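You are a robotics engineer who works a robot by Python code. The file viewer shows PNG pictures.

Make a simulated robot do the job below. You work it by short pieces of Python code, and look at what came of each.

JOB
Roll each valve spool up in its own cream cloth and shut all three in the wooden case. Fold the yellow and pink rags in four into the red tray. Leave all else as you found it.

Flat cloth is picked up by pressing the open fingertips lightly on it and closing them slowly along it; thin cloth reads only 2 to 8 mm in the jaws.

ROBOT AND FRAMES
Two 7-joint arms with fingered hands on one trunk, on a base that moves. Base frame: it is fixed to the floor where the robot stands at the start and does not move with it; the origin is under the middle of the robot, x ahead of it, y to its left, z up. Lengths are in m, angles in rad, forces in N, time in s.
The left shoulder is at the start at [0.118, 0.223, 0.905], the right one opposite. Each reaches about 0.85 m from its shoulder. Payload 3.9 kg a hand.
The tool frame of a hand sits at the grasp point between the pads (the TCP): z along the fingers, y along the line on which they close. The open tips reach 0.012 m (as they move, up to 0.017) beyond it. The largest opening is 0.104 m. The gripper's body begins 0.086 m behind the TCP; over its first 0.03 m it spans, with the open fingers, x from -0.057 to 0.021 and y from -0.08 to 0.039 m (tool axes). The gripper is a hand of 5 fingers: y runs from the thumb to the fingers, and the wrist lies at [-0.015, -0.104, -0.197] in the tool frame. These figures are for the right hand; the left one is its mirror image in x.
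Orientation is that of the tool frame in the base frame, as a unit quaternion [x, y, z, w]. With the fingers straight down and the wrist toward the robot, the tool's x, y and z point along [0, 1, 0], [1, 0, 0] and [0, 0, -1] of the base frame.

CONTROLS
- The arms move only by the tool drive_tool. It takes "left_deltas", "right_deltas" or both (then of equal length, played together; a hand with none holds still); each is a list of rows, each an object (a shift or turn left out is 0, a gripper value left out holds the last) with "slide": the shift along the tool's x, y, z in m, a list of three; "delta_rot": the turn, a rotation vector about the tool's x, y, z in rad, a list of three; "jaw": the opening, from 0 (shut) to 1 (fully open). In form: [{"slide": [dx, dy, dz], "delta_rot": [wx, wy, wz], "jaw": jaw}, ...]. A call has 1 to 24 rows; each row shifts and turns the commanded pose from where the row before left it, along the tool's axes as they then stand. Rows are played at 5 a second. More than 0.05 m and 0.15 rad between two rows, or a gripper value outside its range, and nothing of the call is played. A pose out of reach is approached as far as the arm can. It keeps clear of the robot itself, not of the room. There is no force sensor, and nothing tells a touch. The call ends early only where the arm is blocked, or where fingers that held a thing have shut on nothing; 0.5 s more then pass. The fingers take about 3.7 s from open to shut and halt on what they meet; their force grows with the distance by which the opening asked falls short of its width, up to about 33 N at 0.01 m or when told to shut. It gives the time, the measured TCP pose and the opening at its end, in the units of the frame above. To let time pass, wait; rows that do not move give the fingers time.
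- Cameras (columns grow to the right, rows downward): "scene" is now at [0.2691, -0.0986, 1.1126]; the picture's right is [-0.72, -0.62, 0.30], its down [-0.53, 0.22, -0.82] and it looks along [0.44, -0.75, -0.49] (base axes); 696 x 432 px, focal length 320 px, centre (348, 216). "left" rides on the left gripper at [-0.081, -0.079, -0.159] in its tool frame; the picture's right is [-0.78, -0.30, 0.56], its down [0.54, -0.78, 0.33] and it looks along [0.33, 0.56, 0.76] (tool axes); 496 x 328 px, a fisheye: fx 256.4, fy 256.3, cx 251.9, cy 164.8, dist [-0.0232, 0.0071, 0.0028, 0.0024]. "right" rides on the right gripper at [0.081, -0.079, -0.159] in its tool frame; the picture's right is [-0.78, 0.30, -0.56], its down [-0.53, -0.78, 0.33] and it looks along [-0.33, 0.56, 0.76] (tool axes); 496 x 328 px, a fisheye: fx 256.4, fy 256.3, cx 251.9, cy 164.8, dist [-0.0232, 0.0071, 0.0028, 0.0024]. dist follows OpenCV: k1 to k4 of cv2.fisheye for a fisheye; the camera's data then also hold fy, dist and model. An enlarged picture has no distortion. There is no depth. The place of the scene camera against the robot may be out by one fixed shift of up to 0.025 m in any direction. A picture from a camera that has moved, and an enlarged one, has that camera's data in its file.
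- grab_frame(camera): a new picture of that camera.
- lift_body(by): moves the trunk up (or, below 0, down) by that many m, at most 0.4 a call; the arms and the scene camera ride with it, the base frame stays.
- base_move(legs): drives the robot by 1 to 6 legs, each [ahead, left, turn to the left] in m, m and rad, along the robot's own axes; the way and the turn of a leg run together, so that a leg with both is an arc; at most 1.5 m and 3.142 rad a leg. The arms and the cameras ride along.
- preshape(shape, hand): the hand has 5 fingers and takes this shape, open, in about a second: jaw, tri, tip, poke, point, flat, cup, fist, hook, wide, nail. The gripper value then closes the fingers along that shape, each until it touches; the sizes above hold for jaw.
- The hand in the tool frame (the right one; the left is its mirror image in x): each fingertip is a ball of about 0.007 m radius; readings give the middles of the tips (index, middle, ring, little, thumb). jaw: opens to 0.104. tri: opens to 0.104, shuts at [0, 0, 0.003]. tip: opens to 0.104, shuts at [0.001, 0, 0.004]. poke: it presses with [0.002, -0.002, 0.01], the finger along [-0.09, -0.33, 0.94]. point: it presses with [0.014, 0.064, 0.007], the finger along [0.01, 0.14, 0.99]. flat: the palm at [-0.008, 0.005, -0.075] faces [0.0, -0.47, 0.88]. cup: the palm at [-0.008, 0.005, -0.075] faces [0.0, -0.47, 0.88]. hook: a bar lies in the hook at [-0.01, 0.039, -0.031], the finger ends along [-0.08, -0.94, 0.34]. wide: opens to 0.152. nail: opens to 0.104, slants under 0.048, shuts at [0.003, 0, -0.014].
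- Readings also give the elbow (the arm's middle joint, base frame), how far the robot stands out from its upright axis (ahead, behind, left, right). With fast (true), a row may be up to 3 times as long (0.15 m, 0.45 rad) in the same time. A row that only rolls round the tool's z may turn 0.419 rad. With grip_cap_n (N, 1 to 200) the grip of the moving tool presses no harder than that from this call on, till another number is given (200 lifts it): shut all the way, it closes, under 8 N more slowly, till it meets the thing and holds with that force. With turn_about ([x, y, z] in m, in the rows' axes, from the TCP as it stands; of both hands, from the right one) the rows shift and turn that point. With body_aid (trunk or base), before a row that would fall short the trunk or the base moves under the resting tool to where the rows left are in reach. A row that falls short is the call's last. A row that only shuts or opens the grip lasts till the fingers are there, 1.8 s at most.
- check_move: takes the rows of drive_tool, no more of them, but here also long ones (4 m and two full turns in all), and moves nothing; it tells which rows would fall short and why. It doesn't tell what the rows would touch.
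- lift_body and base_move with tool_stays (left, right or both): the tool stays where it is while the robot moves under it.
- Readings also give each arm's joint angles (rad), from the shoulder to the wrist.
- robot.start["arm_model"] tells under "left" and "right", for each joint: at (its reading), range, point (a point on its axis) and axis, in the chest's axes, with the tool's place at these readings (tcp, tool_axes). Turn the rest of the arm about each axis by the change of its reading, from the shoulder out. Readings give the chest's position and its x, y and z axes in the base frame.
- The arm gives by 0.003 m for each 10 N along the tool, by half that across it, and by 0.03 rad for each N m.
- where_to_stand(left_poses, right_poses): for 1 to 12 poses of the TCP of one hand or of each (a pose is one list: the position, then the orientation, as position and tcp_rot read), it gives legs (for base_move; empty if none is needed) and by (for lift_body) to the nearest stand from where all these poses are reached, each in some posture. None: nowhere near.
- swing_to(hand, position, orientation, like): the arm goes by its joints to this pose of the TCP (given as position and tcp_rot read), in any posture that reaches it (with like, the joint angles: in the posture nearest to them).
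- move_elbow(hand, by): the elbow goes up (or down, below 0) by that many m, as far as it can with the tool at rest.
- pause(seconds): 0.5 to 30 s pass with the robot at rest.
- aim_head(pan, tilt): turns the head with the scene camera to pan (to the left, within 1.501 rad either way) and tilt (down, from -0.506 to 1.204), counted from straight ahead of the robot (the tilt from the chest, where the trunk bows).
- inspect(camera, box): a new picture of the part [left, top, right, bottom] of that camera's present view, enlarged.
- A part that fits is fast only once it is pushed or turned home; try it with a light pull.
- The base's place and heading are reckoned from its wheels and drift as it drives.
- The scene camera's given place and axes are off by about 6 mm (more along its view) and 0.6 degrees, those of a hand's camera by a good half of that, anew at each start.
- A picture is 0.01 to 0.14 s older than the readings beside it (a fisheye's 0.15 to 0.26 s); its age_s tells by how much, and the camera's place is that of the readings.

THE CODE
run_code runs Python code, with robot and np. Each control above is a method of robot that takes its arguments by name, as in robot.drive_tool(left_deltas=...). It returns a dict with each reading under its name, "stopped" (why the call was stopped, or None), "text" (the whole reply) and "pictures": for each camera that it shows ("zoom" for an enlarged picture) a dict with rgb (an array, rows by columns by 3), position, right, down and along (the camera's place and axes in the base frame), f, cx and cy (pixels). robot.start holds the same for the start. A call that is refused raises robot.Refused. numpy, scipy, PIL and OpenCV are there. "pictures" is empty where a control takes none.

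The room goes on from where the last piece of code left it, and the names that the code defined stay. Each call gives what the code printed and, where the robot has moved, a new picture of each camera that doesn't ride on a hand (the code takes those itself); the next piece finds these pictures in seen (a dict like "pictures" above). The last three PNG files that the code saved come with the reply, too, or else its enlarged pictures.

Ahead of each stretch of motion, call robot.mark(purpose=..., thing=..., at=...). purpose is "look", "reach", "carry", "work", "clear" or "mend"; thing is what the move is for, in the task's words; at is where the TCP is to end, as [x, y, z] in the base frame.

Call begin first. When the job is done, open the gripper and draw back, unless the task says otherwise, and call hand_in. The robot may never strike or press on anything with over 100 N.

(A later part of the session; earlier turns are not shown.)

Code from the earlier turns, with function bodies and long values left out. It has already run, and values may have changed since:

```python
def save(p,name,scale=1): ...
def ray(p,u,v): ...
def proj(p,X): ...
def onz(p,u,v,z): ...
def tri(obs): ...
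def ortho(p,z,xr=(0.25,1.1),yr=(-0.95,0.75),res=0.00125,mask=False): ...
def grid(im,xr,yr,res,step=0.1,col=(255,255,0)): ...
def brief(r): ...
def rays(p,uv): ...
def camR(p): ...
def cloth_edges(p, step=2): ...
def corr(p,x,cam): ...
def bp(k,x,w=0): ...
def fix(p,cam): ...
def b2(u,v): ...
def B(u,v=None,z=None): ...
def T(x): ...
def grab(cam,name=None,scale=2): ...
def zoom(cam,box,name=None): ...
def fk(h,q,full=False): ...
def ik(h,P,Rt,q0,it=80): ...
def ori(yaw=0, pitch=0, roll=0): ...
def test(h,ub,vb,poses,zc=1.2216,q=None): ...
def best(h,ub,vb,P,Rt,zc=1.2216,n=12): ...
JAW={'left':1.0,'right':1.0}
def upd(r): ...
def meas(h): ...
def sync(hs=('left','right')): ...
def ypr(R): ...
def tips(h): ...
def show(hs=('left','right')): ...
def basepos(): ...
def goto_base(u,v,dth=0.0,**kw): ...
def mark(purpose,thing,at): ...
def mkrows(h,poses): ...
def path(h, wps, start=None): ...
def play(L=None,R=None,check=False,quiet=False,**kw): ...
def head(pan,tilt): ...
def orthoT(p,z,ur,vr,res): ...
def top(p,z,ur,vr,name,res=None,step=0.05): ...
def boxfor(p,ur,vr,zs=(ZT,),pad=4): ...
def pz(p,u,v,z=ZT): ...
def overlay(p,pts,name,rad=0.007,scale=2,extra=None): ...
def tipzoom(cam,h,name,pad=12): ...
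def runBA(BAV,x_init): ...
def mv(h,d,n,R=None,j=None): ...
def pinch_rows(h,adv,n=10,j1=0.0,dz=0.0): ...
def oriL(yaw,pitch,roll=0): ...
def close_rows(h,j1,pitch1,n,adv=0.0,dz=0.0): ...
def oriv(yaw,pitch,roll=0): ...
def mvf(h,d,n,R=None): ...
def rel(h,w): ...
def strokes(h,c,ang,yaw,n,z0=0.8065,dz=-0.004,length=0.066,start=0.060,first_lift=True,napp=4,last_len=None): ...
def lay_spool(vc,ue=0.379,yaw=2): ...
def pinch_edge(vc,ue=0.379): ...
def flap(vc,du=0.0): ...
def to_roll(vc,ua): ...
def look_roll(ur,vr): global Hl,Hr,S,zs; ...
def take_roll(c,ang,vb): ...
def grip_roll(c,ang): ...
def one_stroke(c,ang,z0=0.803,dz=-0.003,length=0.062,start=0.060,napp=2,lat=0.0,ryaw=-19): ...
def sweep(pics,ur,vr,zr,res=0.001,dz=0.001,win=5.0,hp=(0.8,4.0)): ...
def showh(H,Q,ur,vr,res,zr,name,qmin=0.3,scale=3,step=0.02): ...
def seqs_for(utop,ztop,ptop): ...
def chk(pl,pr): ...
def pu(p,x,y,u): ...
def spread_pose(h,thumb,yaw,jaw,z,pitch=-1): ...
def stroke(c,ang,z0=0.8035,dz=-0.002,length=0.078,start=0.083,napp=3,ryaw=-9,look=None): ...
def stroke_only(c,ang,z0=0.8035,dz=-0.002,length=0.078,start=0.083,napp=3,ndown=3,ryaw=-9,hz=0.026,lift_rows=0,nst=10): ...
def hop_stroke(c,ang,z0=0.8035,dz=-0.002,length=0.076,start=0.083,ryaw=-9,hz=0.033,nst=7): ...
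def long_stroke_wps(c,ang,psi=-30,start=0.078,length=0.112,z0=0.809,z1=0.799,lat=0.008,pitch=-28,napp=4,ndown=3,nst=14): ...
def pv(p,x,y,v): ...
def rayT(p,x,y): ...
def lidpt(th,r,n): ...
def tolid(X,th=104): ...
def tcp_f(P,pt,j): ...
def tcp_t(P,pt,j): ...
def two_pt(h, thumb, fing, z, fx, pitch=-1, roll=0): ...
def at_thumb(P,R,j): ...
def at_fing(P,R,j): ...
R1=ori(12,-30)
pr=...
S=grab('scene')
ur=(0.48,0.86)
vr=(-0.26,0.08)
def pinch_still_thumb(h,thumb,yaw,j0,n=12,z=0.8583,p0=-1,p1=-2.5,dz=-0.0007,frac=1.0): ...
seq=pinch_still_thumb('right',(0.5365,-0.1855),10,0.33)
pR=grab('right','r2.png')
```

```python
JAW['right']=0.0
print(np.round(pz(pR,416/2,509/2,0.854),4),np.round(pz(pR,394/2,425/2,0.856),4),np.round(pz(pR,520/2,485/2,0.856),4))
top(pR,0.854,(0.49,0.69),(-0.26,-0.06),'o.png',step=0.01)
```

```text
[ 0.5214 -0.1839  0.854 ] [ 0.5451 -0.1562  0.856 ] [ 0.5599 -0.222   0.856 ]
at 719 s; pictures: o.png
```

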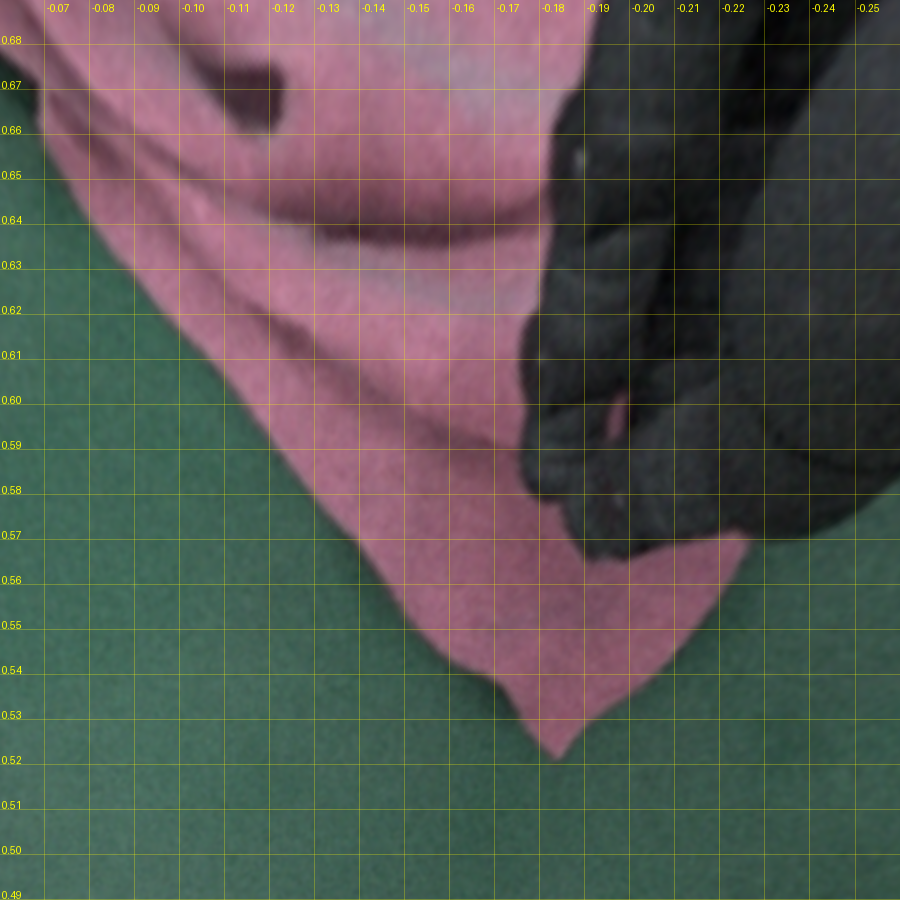

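```python
mark('mend','pink rag, its corner pinched again',(0.561,-0.182,0.8583))
play(R=path('right',[((0.560,-0.182,0.882),ori(4,-2),0.42,7),((0.5605,-0.182,0.8583),ori(4,-2),0.43,4)])); print(np.round(tips('right'),4))
R_=close_rows('right',0.0,-5,13,dz=-0.0007)
play(R=R_+R_[-1:]*2,grip_cap_n=20); print(np.round(tips('right'),4))
pR=grab('right','r.png')
```

```text
right P [ 0.5609 -0.1808  0.8632] ypr [ 4.3 -2.   0. ] gap 0.0447 dev [0.4 1.2 4.9] [ 0.  -0.   0.3] q [0.714, 0.766, -1.094, 2.053, 0.368, -1.328, 1.084] elbow [ 0.3  -0.47  1.04]
t 721.2 stopped None
[[ 0.5887 -0.1724  0.8601]
 [ 0.5906 -0.1895  0.8597]
 [ 0.5925 -0.2054  0.864 ]
 [ 0.5956 -0.2213  0.8767]
 [ 0.531  -0.1837  0.859 ]]
right P [ 0.5613 -0.1821  0.8612] ypr [ 4.  -5.4  0.1] gap 0.0026 dev [ 0.8 -0.1  3.6] [ 0.1 -0.4  0. ] q [0.679, 0.778, -1.1, 2.075, 0.283, -1.297, 1.117] elbow [ 0.29 -0.47  1.03]
t 724.7 stopped None
[[ 0.5704 -0.1745  0.8579]
 [ 0.5705 -0.1925  0.8591]
 [ 0.5684 -0.2088  0.8627]
 [ 0.5701 -0.2247  0.8739]
 [ 0.5654 -0.1823  0.8629]]
at 725 s; pictures: scene, r.png
```

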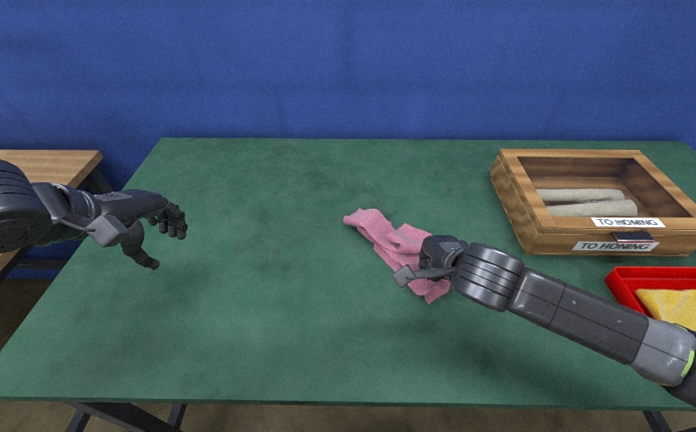

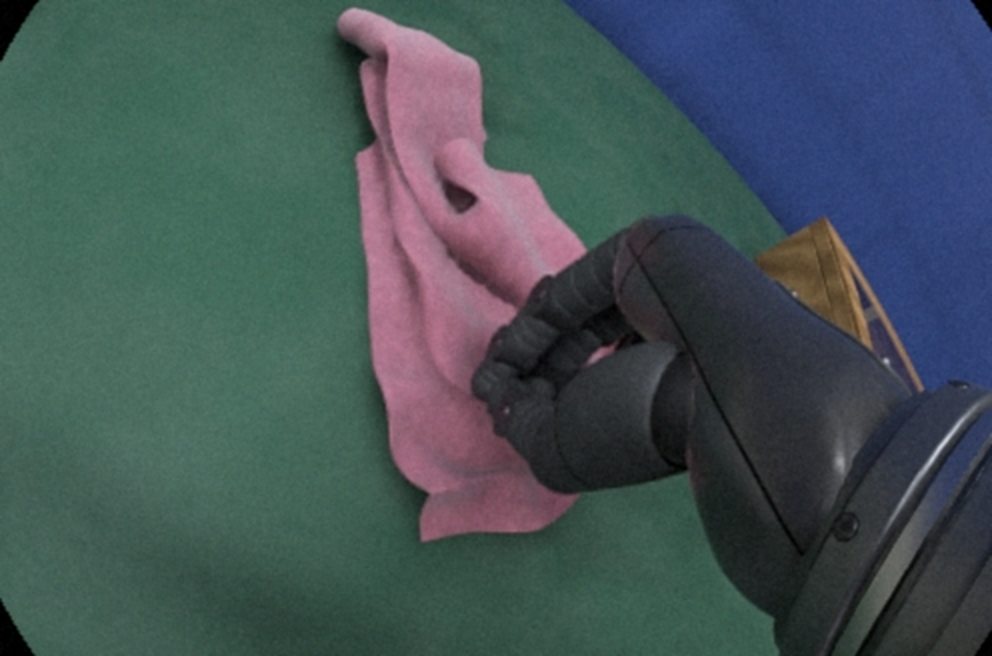

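```python
play(R=path('right',[((0.560,-0.182,0.868),ori(4,-4),0.12,3),((0.548,-0.184,0.885),ori(4,-2),0.42,6)]))
pR=grab('right','r.png'); top(pR,0.854,(0.48,0.66),(-0.27,-0.09),'o.png',step=0.01)
S=grab('scene'); zs=zoom('scene',boxfor(S,(0.49,0.64),(-0.25,-0.10),(0.85,0.88)),'z.png')
```

```text
right P [ 0.5484 -0.184   0.8851] ypr [ 4.  -1.8 -0. ] gap 0.0438 dev [0.4 0.  0.1] [-0.   0.2  0. ] q [0.723, 0.792, -1.066, 2.136, 0.403, -1.396, 1.089] elbow [ 0.3  -0.48  1.04]
t 728.6 stopped None
at 729 s; pictures: scene, r.png, o.png, z.png
```

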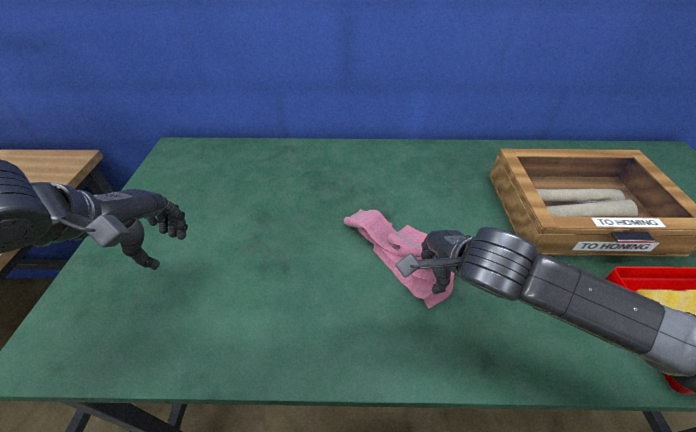

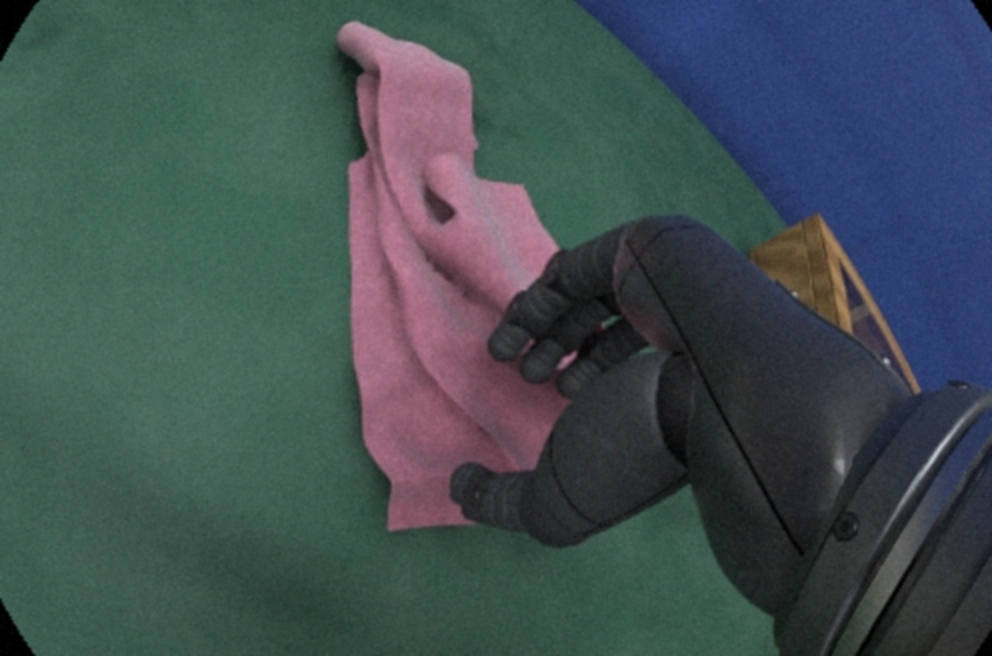

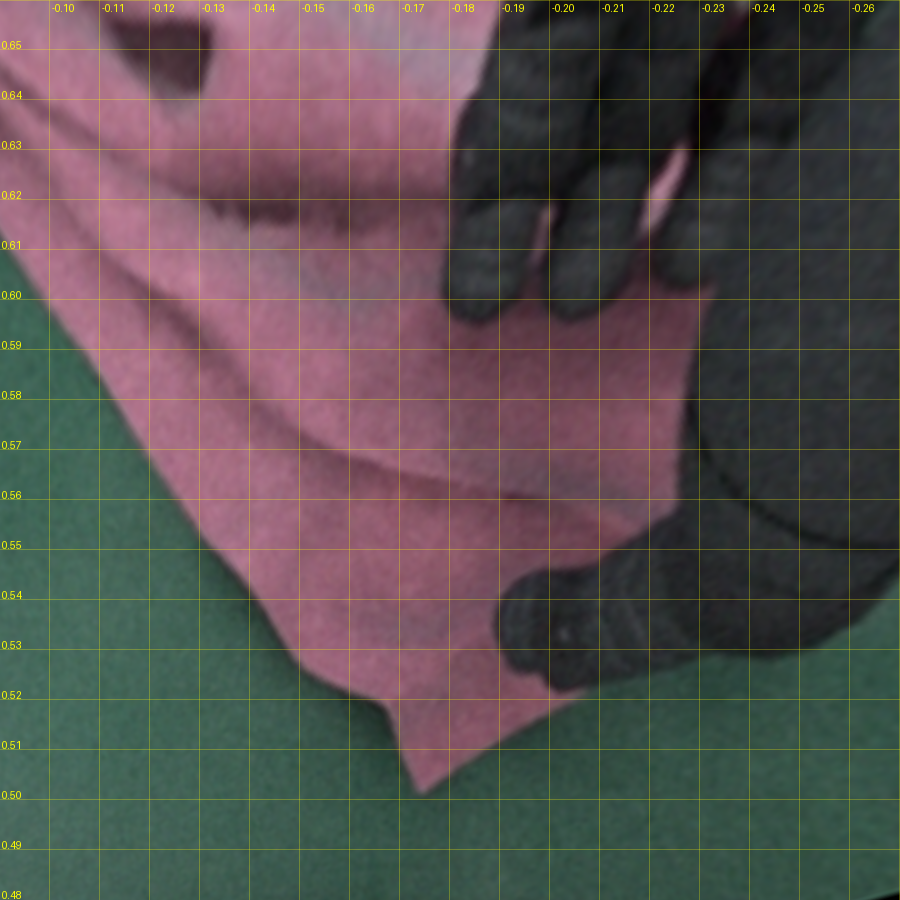

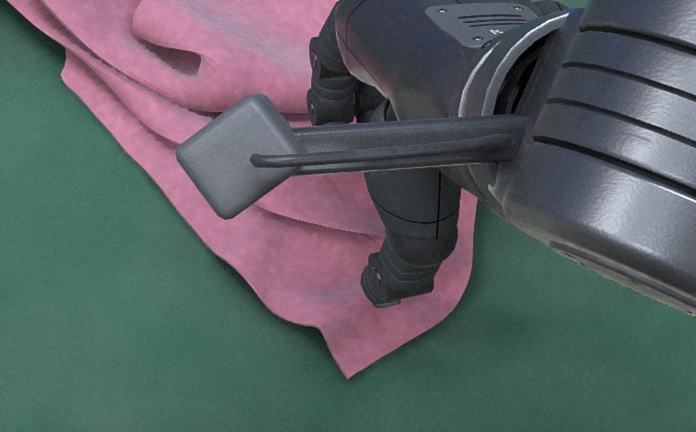

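```python
play(R=path('right',[((0.547,-0.179,0.877),ori(-3,-2),0.55,4),((0.547,-0.179,0.8588),ori(-3,-2),0.55,4)])); print(np.round(tips('right'),4))
R_=close_rows('right',0.0,-4.5,15,dz=-0.0007)
play(R=R_+R_[-1:]*2,grip_cap_n=20); print(np.round(tips('right'),4))
pR=grab('right','r.png')
```

```text
right P [ 0.5472 -0.1782  0.863 ] ypr [-2.9 -1.7  0.2] gap 0.0554 dev [0.2 0.8 4.2] [0.2 0.3 0.1] q [0.693, 0.731, -1.103, 2.093, 0.302, -1.457, 1.211] elbow [ 0.3  -0.46  1.03]
t 730.5 stopped None
[[ 0.5836 -0.174   0.8603]
 [ 0.5817 -0.1909  0.8605]
 [ 0.5819 -0.2077  0.8634]
 [ 0.5819 -0.2232  0.8761]
 [ 0.5114 -0.1773  0.859 ]]
right P [ 0.5475 -0.1788  0.8608] ypr [-3.  -4.8 -0.1] gap 0.0101 dev [0.5 0.2 2.7] [-0.1 -0.3  0. ] q [0.668, 0.738, -1.117, 2.11, 0.22, -1.442, 1.239] elbow [ 0.3  -0.46  1.02]
t 734.1 stopped None
[[ 0.5596 -0.1737  0.8589]
 [ 0.5581 -0.1898  0.859 ]
 [ 0.5543 -0.2072  0.8614]
 [ 0.554  -0.2212  0.8737]
 [ 0.5467 -0.1771  0.8619]]
at 734 s; pictures: scene, r.png
```

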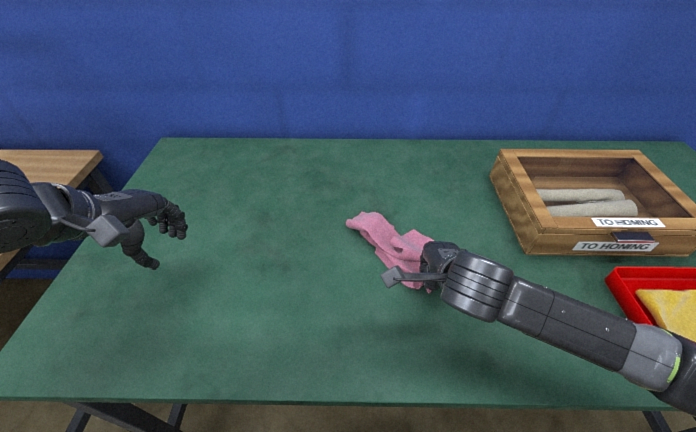

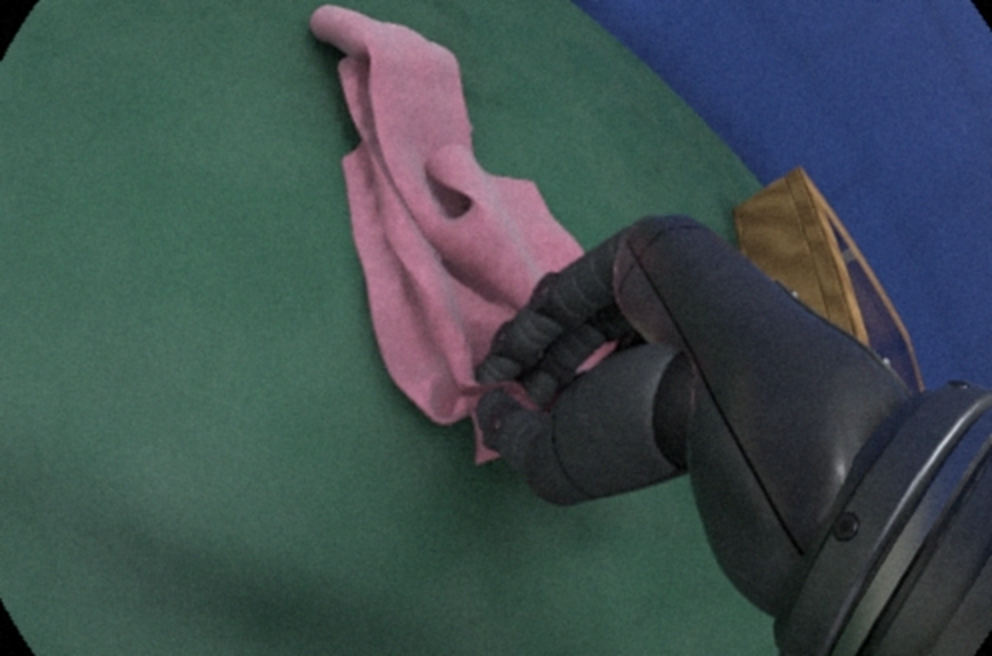

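```python
mark('work','pink rag, lifted by its corner to hang',(0.60,-0.11,1.20))
pr=path('right',[((0.55,-0.177,0.89),ori(-2,-4),0,4),((0.585,-0.135,1.03),ori(5,-8),0,7),((0.60,-0.11,1.20),ori(15,-15),0,8)])
r=play(R=pr,check=True)
if 'every row' in r['text']:
    play(R=pr); head(0.0,0.72)
    S=grab('scene'); zs=zoom('scene',boxfor(S,(0.52,0.68),(-0.24,0.02),(0.85,1.23)),'z.png'); pR=grab('right','r.png'); pL=grab('left','l.png')
```

```text
right rows 19 max step 0.029 rot 0.035
every row is in reach
right fingertips at the last pose, as now bent (base frame): [[0.618, -0.014, 1.2], [0.624, -0.03, 1.2], [0.627, -0.048, 1.202], [0.632, -0.061, 1.214], [0.607, -0.023, 1.201]]
right P [ 0.6001 -0.1095  1.2   ] ypr [ 15.  -14.9  -0.2] gap 0.0055 dev [0.1 0.5 0. ] [-0.2  0.1 -0.1] q [1.367, 0.494, -0.796, 2.04, 0.834, -1.78, 0.857] elbow [ 0.43 -0.4   1.17]
t 738.6 stopped None
at 741 s; pictures: scene, z.png, r.png, l.png
```

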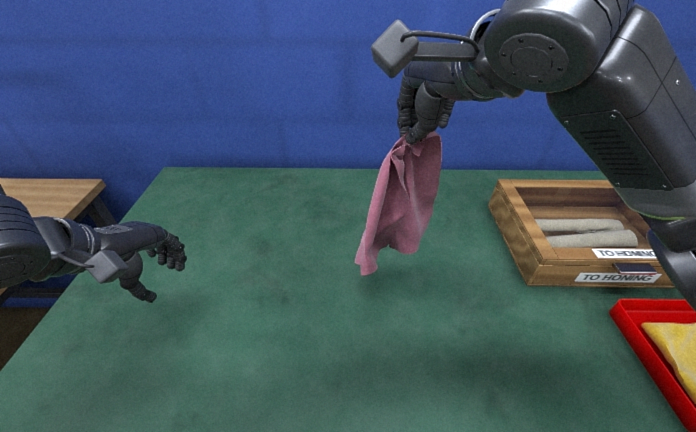

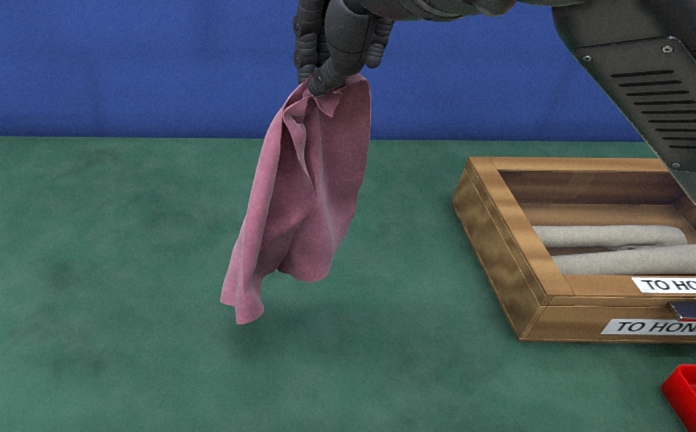

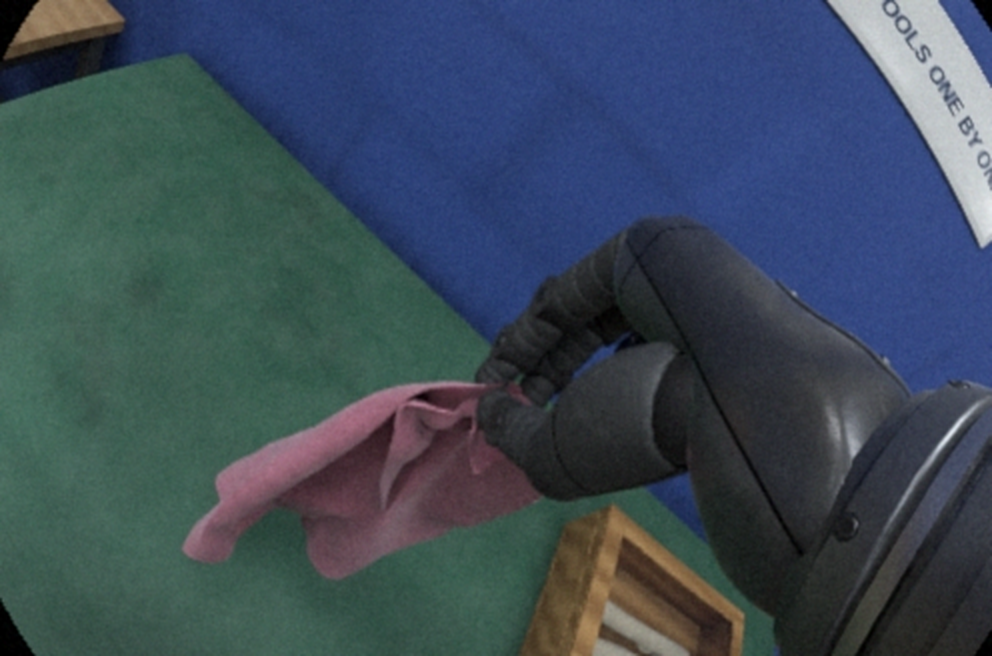

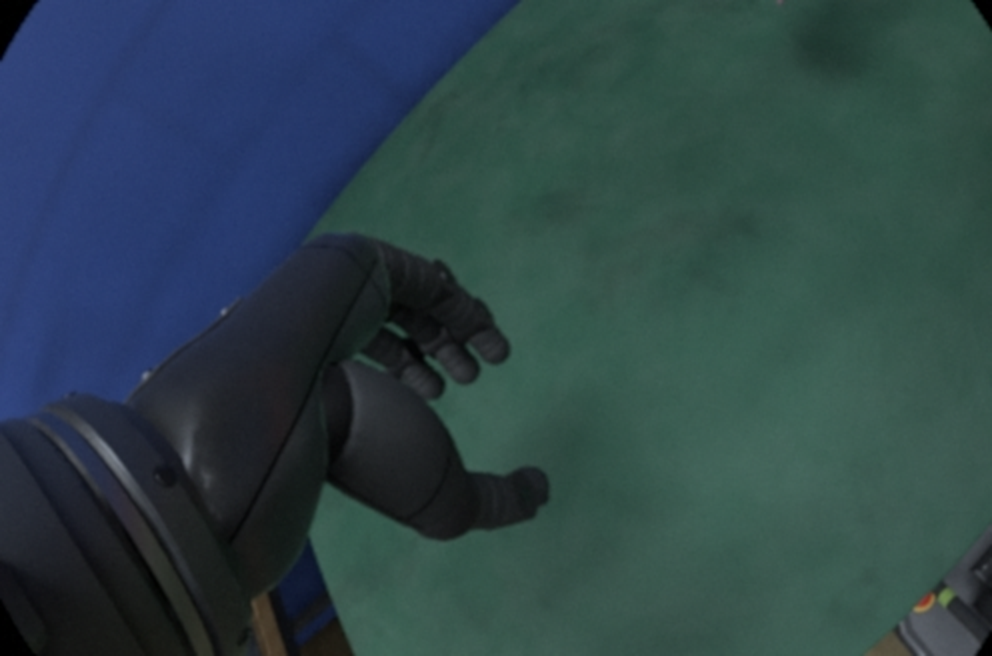

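```python
S=grab('scene','s.png')
pL=grab('left','l.png')
pR=grab('right','r.png')
show()
```

```text
left P [0.5225 0.2671 0.9893] ypr [-14.8  -1.9   0. ] gap 0.0449 dev [ 0.8  1.  -0.6] [0. 0. 0.] q [0.768, 1.377, -0.822, 2.234, 1.045, -1.038, 0.628] elbow [0.19 0.51 1.17]
right P [ 0.6008 -0.1088  1.2001] ypr [ 15.  -14.9  -0.2] gap 0.0055 dev [0.8 1.2 0.1] [-0.2  0.1 -0.1] q [1.368, 0.492, -0.798, 2.039, 0.833, -1.778, 0.857] elbow [ 0.43 -0.39  1.17]
t 739.8 stopped None
at 743 s; pictures: s.png, l.png, r.png
```

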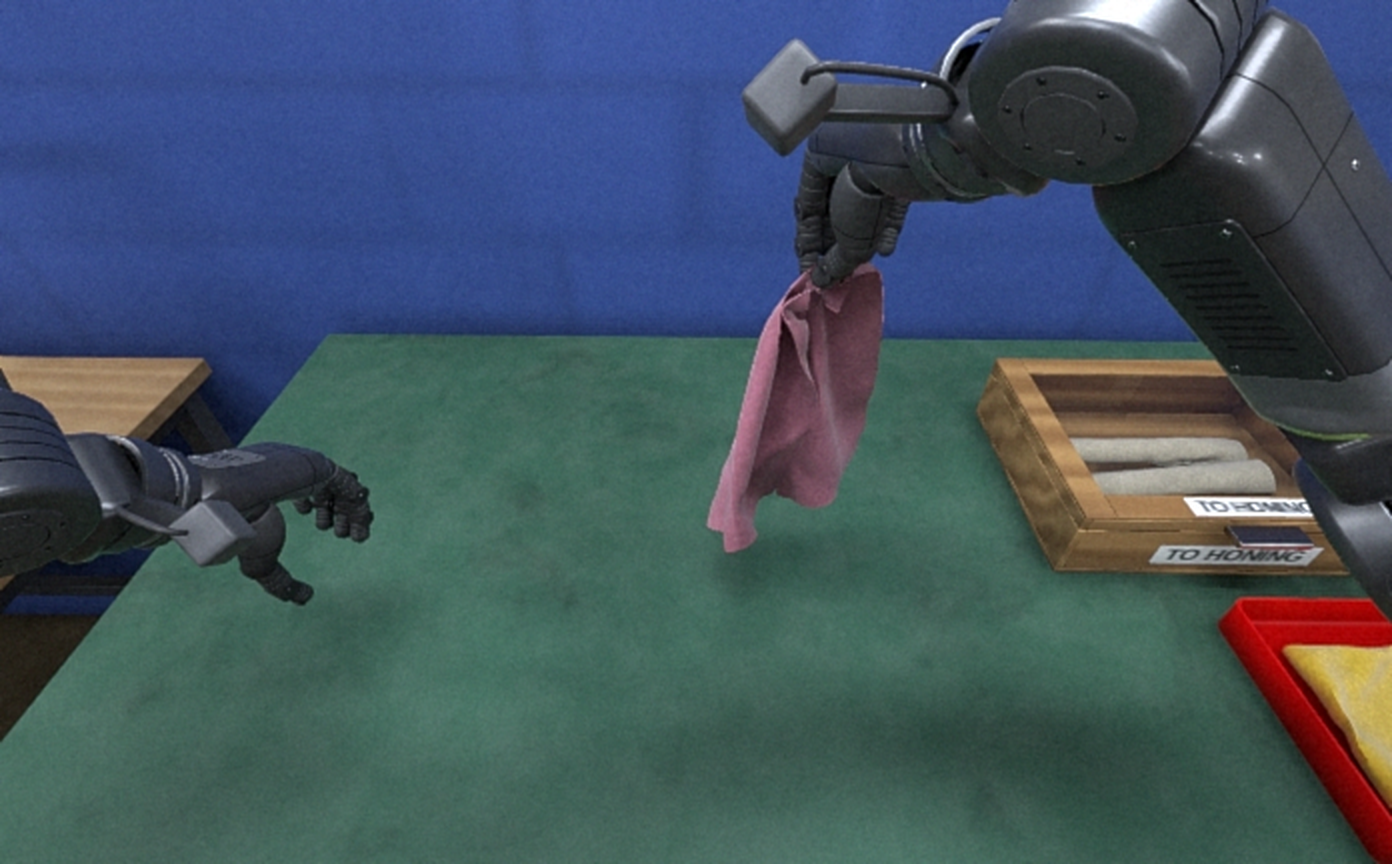

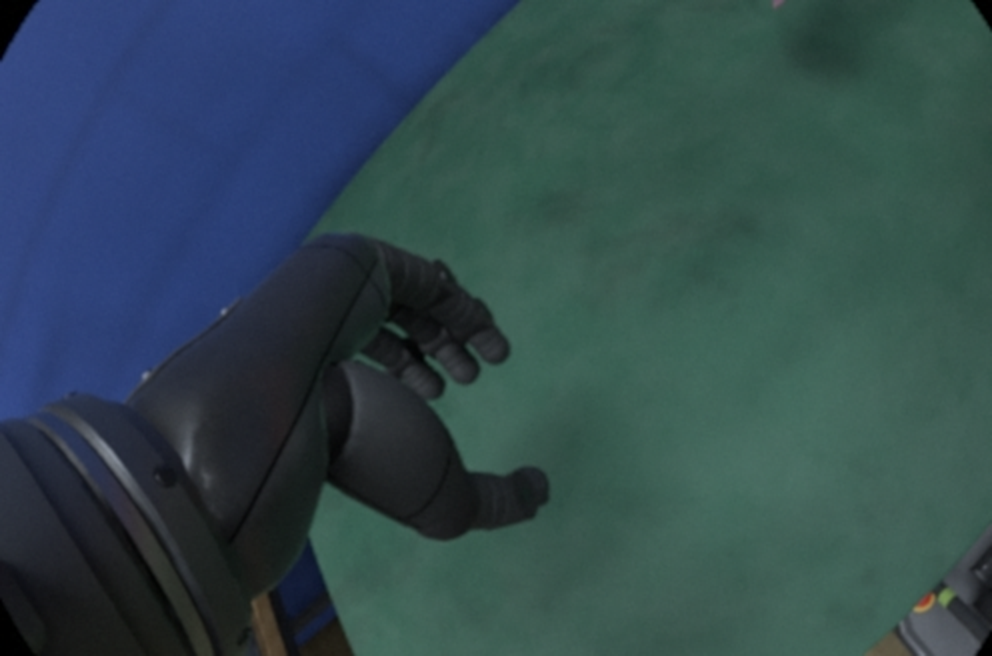

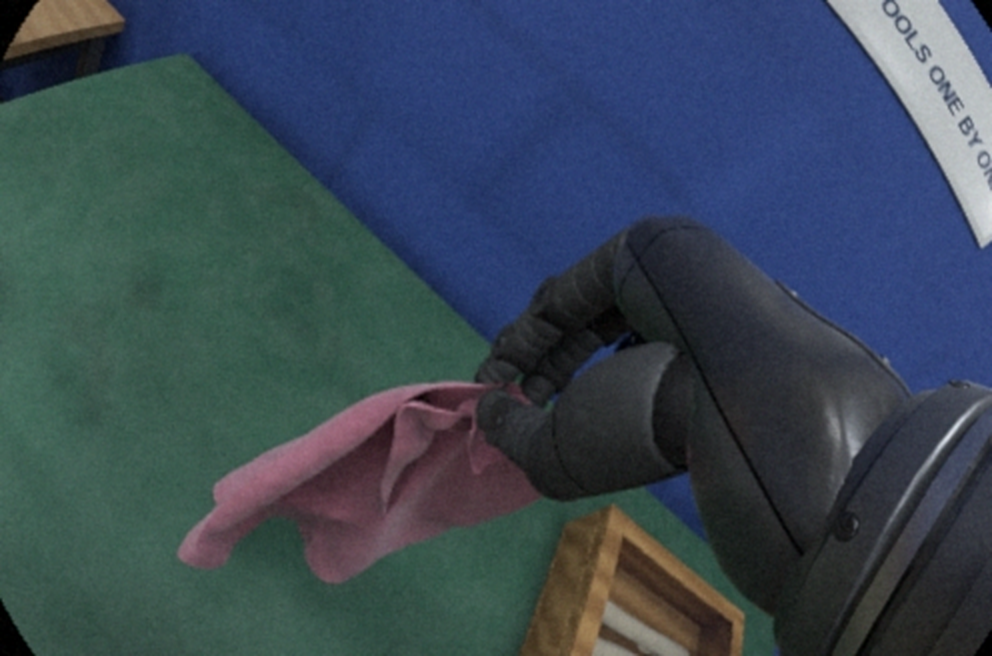

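```python
zs=zoom('scene',[320,120,480,290],'zs.png')
zr=zoom('right',[70,170,290,310],'zr.png')
print(zs['rgb'].shape,zr['rgb'].shape)
print(T(np.array(S['position'])),T(np.array(pR['position'])),T(np.array(pL['position'])))
```

```text
(432, 696, 3) (496, 496, 3)
[ 0.2224 -0.0317  1.4058] [ 0.4717 -0.0605  1.3306] [0.4182 0.2095 1.1476]
at 743 s; pictures: zs.png, zr.png
```

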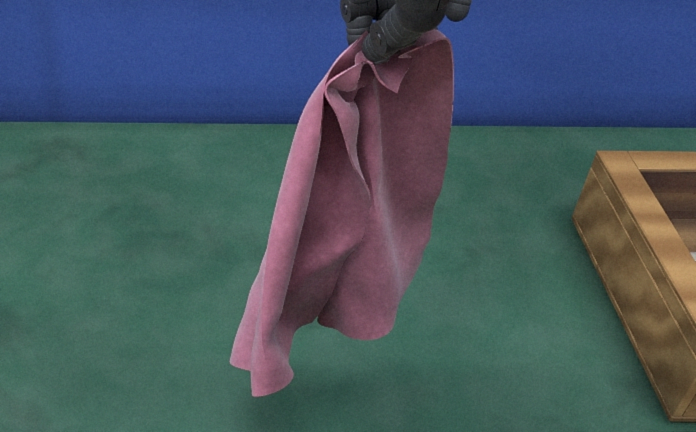

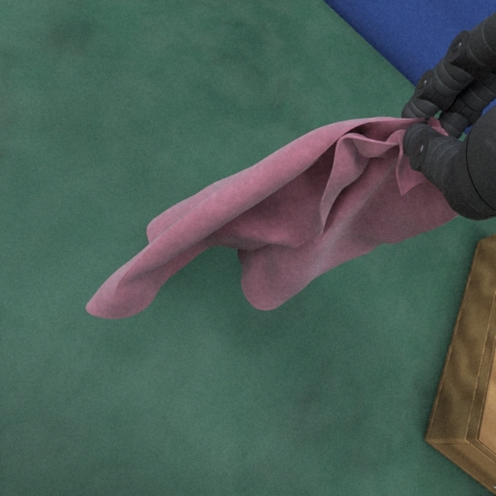

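```python
from PIL import Image
def up(p,name,k=2,gamma=0.8):
    a=(255*(p['rgb']/255.)**gamma).astype(np.uint8)
    im=Image.fromarray(a); im.resize((im.width*k,im.height*k),Image.LANCZOS).save(name)
z1=zoom('scene',[355,120,470,215]); up(z1,'z1.png')
z2=zoom('scene',[340,205,455,285]); up(z2,'z2.png')
z3=zoom('right',[150,175,280,300]); up(z3,'z3.png')
```

```text
at 743 s; pictures: z1.png, z2.png, z3.png
```

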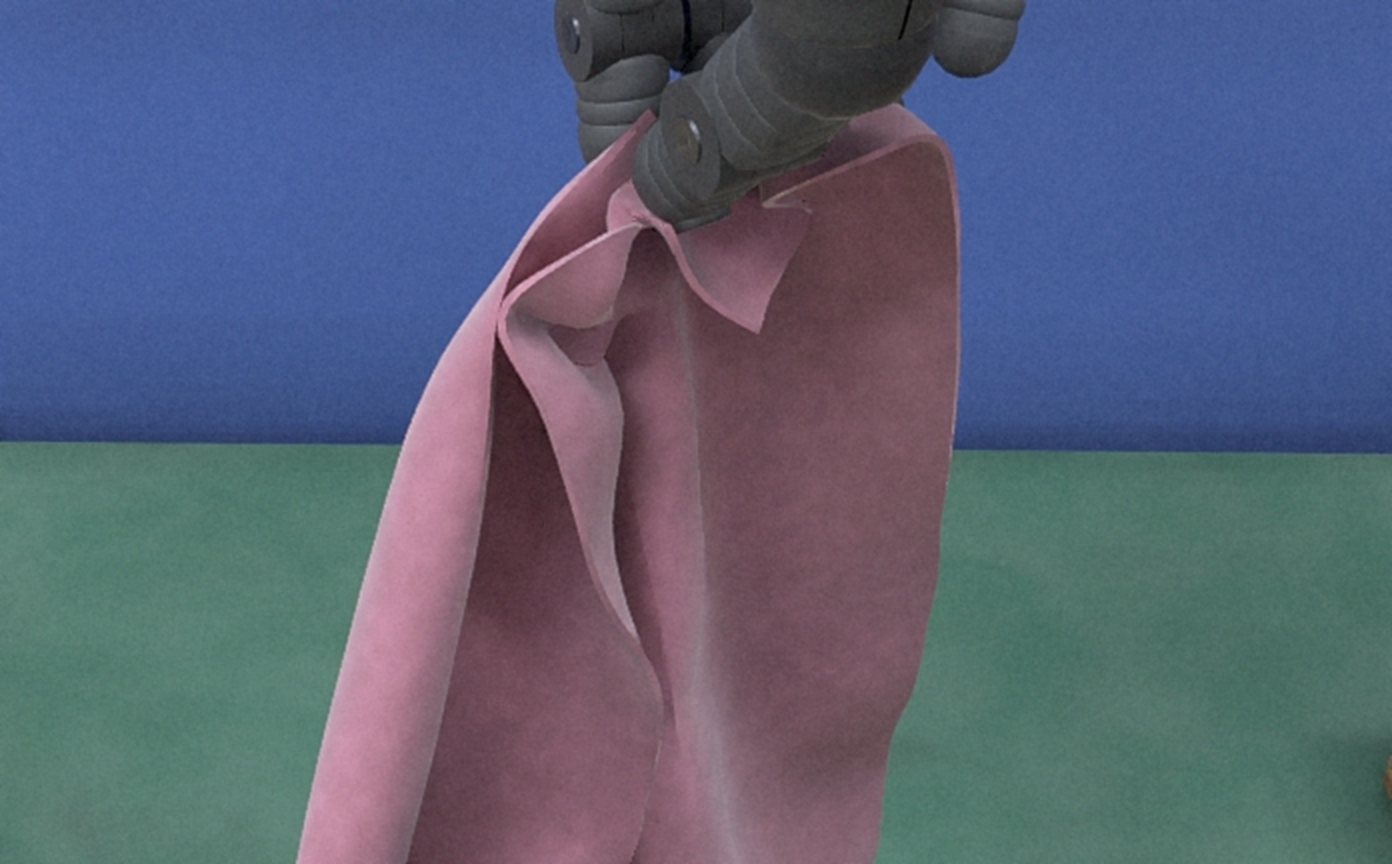

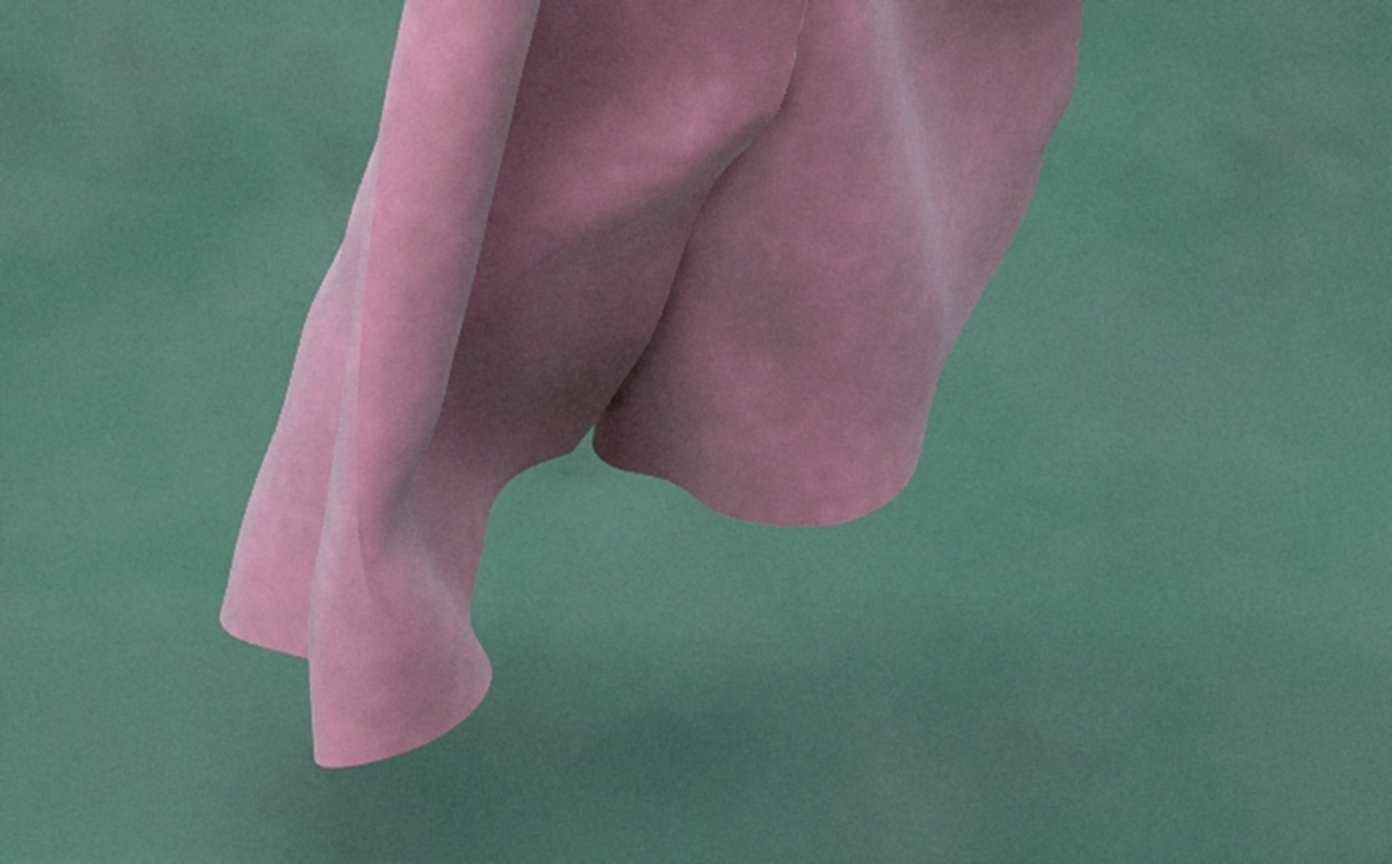

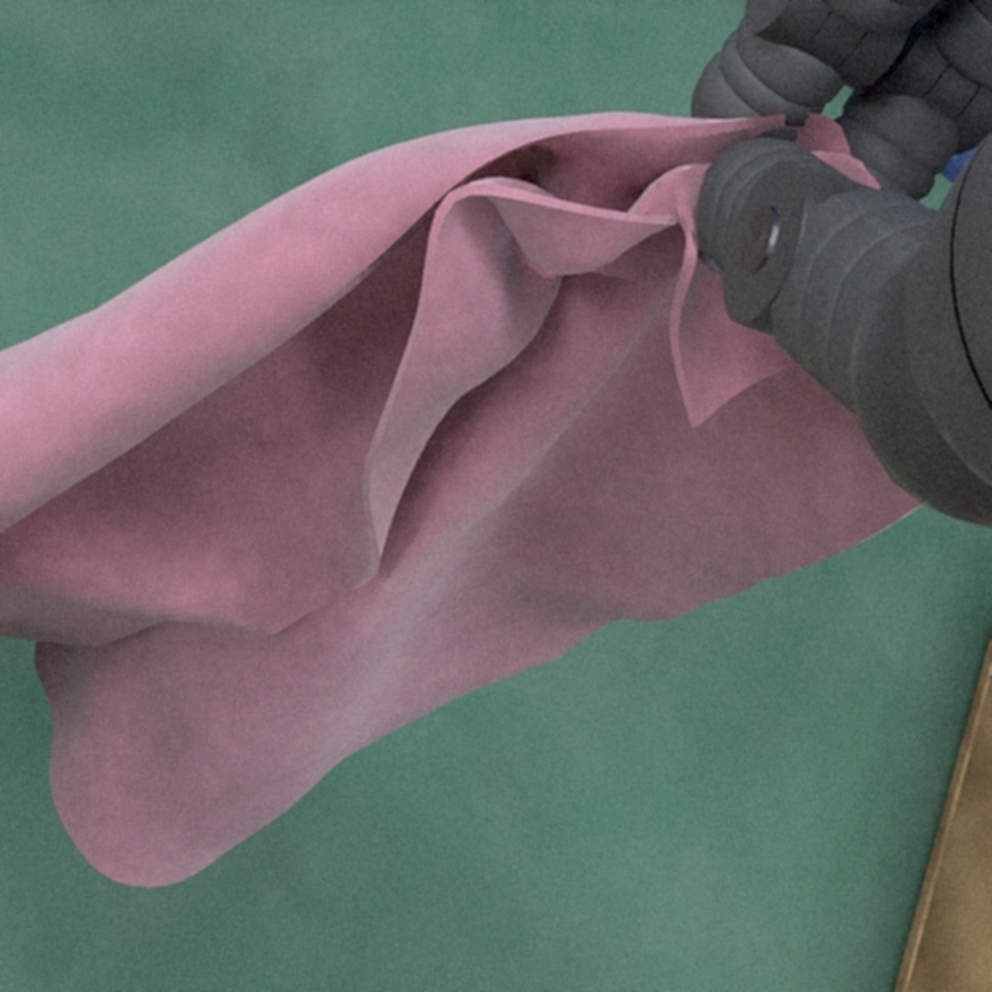

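```python
def TT(obs):
    X,e=tri(obs); return np.round(T(X),3),e
print('A tip',TT([(z1,760/2,332/2),(z3,697/2,427/2)]))
print('X tip',TT([(z1,650/2,115/2),(z3,783/2,118/2)]))
print('hem bend',TT([(z1,503/2,315/2),(z3,445/2,200/2)]))
print('hem 2',TT([(z1,635/2,635/2),(z3,380/2,565/2)]))
print('hem 3',TT([(z2,780/2,108/2),(z3,272/2,633/2)]))
print('lowest',TT([(z2,318/2,765/2),(zr,87,308)]))
print('lowest L',TT([(z2,318/2,765/2),(zr,87,308),(pL,389,3)]))
print('left lobe',TT([(z2,221/2,622/2),(zr,148,237)]))
print('right lobe',TT([(z2,850/2,520/2),(zr,262,310)]))
zl=zoom('left',[350,0,450,60]); up(zl,'zl.png')
print(tips('right'))
```

```text
A tip (array([ 0.592, -0.119,  1.181]), [0.0002, 0.0002])
X tip (array([ 0.618, -0.103,  1.202]), [0.0004, 0.0004])
hem bend (array([ 0.589, -0.08 ,  1.186]), [0.001, 0.001])
hem 2 (array([ 0.581, -0.106,  1.135]), [0.001, 0.001])
hem 3 (array([ 0.594, -0.113,  1.076]), [0.0002, 0.0002])
lowest (array([ 0.527, -0.048,  1.009]), [0.0001, 0.0001])
lowest L (array([ 0.576, -0.035,  0.941]), [0.0163, 0.0385, 0.0443])
left lobe (array([ 0.583, -0.037,  0.972]), [0.0033, 0.0033])
right lobe (array([ 0.581, -0.132,  1.003]), [0.0009, 0.0009])
[[ 0.6109 -0.1     1.1991]
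 [ 0.6128 -0.1169  1.1992]
 [ 0.613  -0.1332  1.2012]
 [ 0.6149 -0.1482  1.2128]
 [ 0.5993 -0.1071  1.1997]]
at 743 s; pictures: zl.png
```

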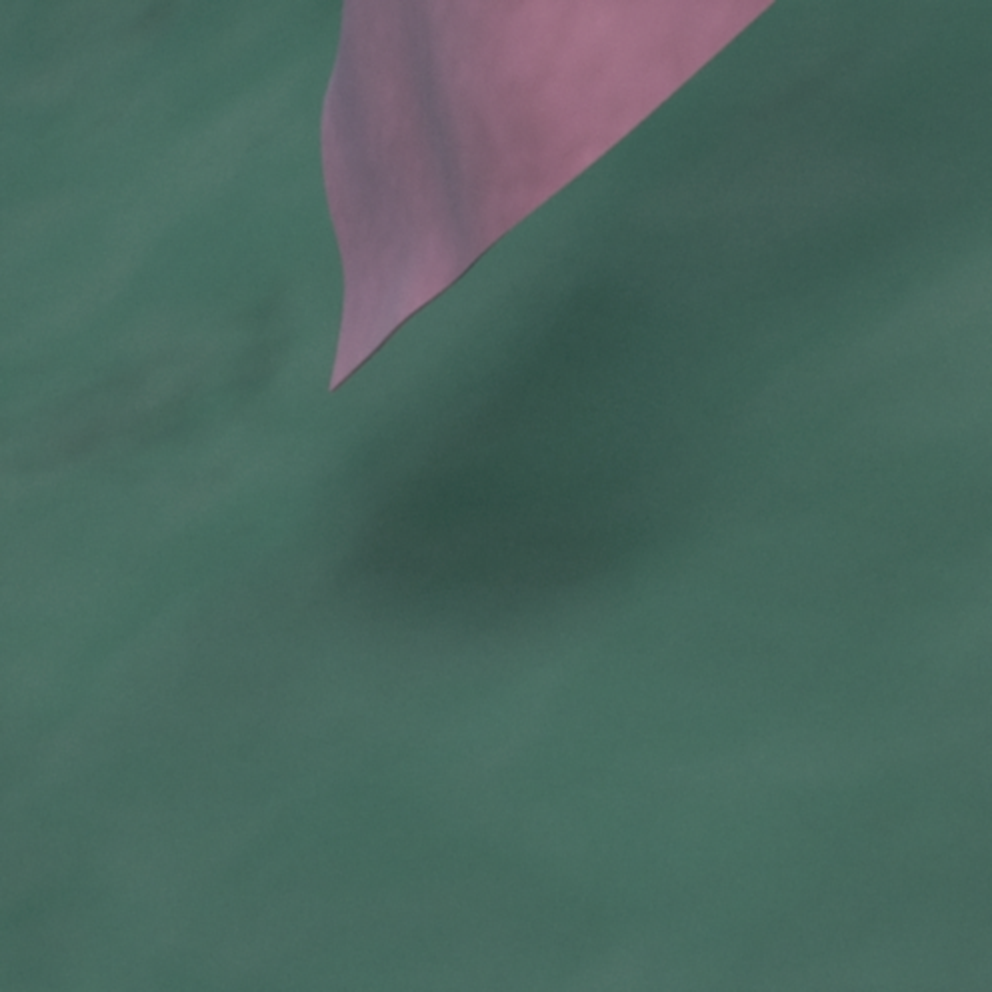

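```python
zl=zoom('left',[300,0,480,40]); up(zl,'zl.png')
print(zl['f'],zl['rgb'].shape)
```

```text
352.8 (496, 496, 3)
at 743 s; pictures: zl.png
```

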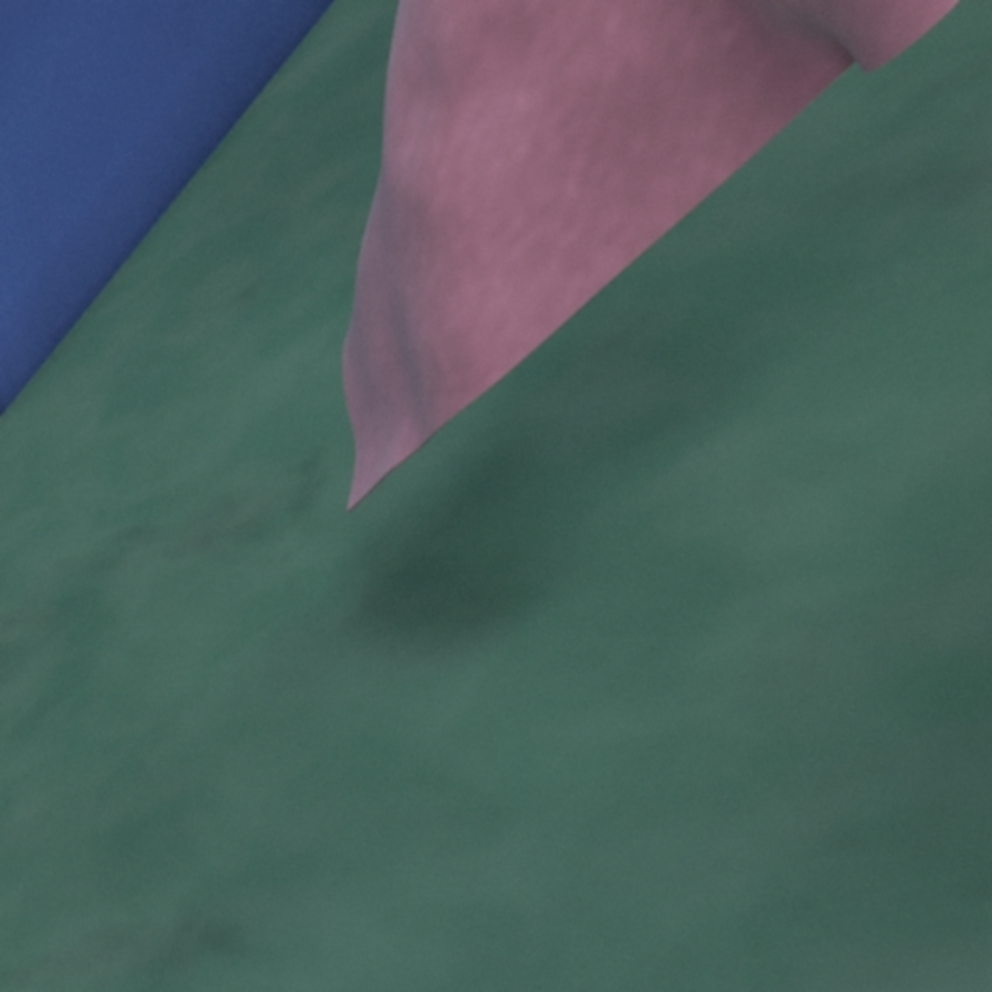

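```python
zl2=zoom('left',[230,0,496,10]); up(zl2,'zl.png')
print(zl2['f'],zl2['rgb'].shape)
for v in (-0.02,-0.04,-0.06,-0.08): print(v,np.round(pv(zl,349/2,510/2,v),3),np.round(pv(zl,866/2,71/2,v),3))
```

```text
220.9 (496, 496, 3)
-0.02 [ 0.625 -0.02   0.932] [ 0.523 -0.02   1.018]
-0.04 [ 0.643 -0.04   0.913] [ 0.532 -0.04   1.007]
-0.06 [ 0.662 -0.06   0.894] [ 0.541 -0.06   0.996]
-0.08 [ 0.68  -0.08   0.876] [ 0.55  -0.08   0.984]
at 743 s; pictures: zl.png
```

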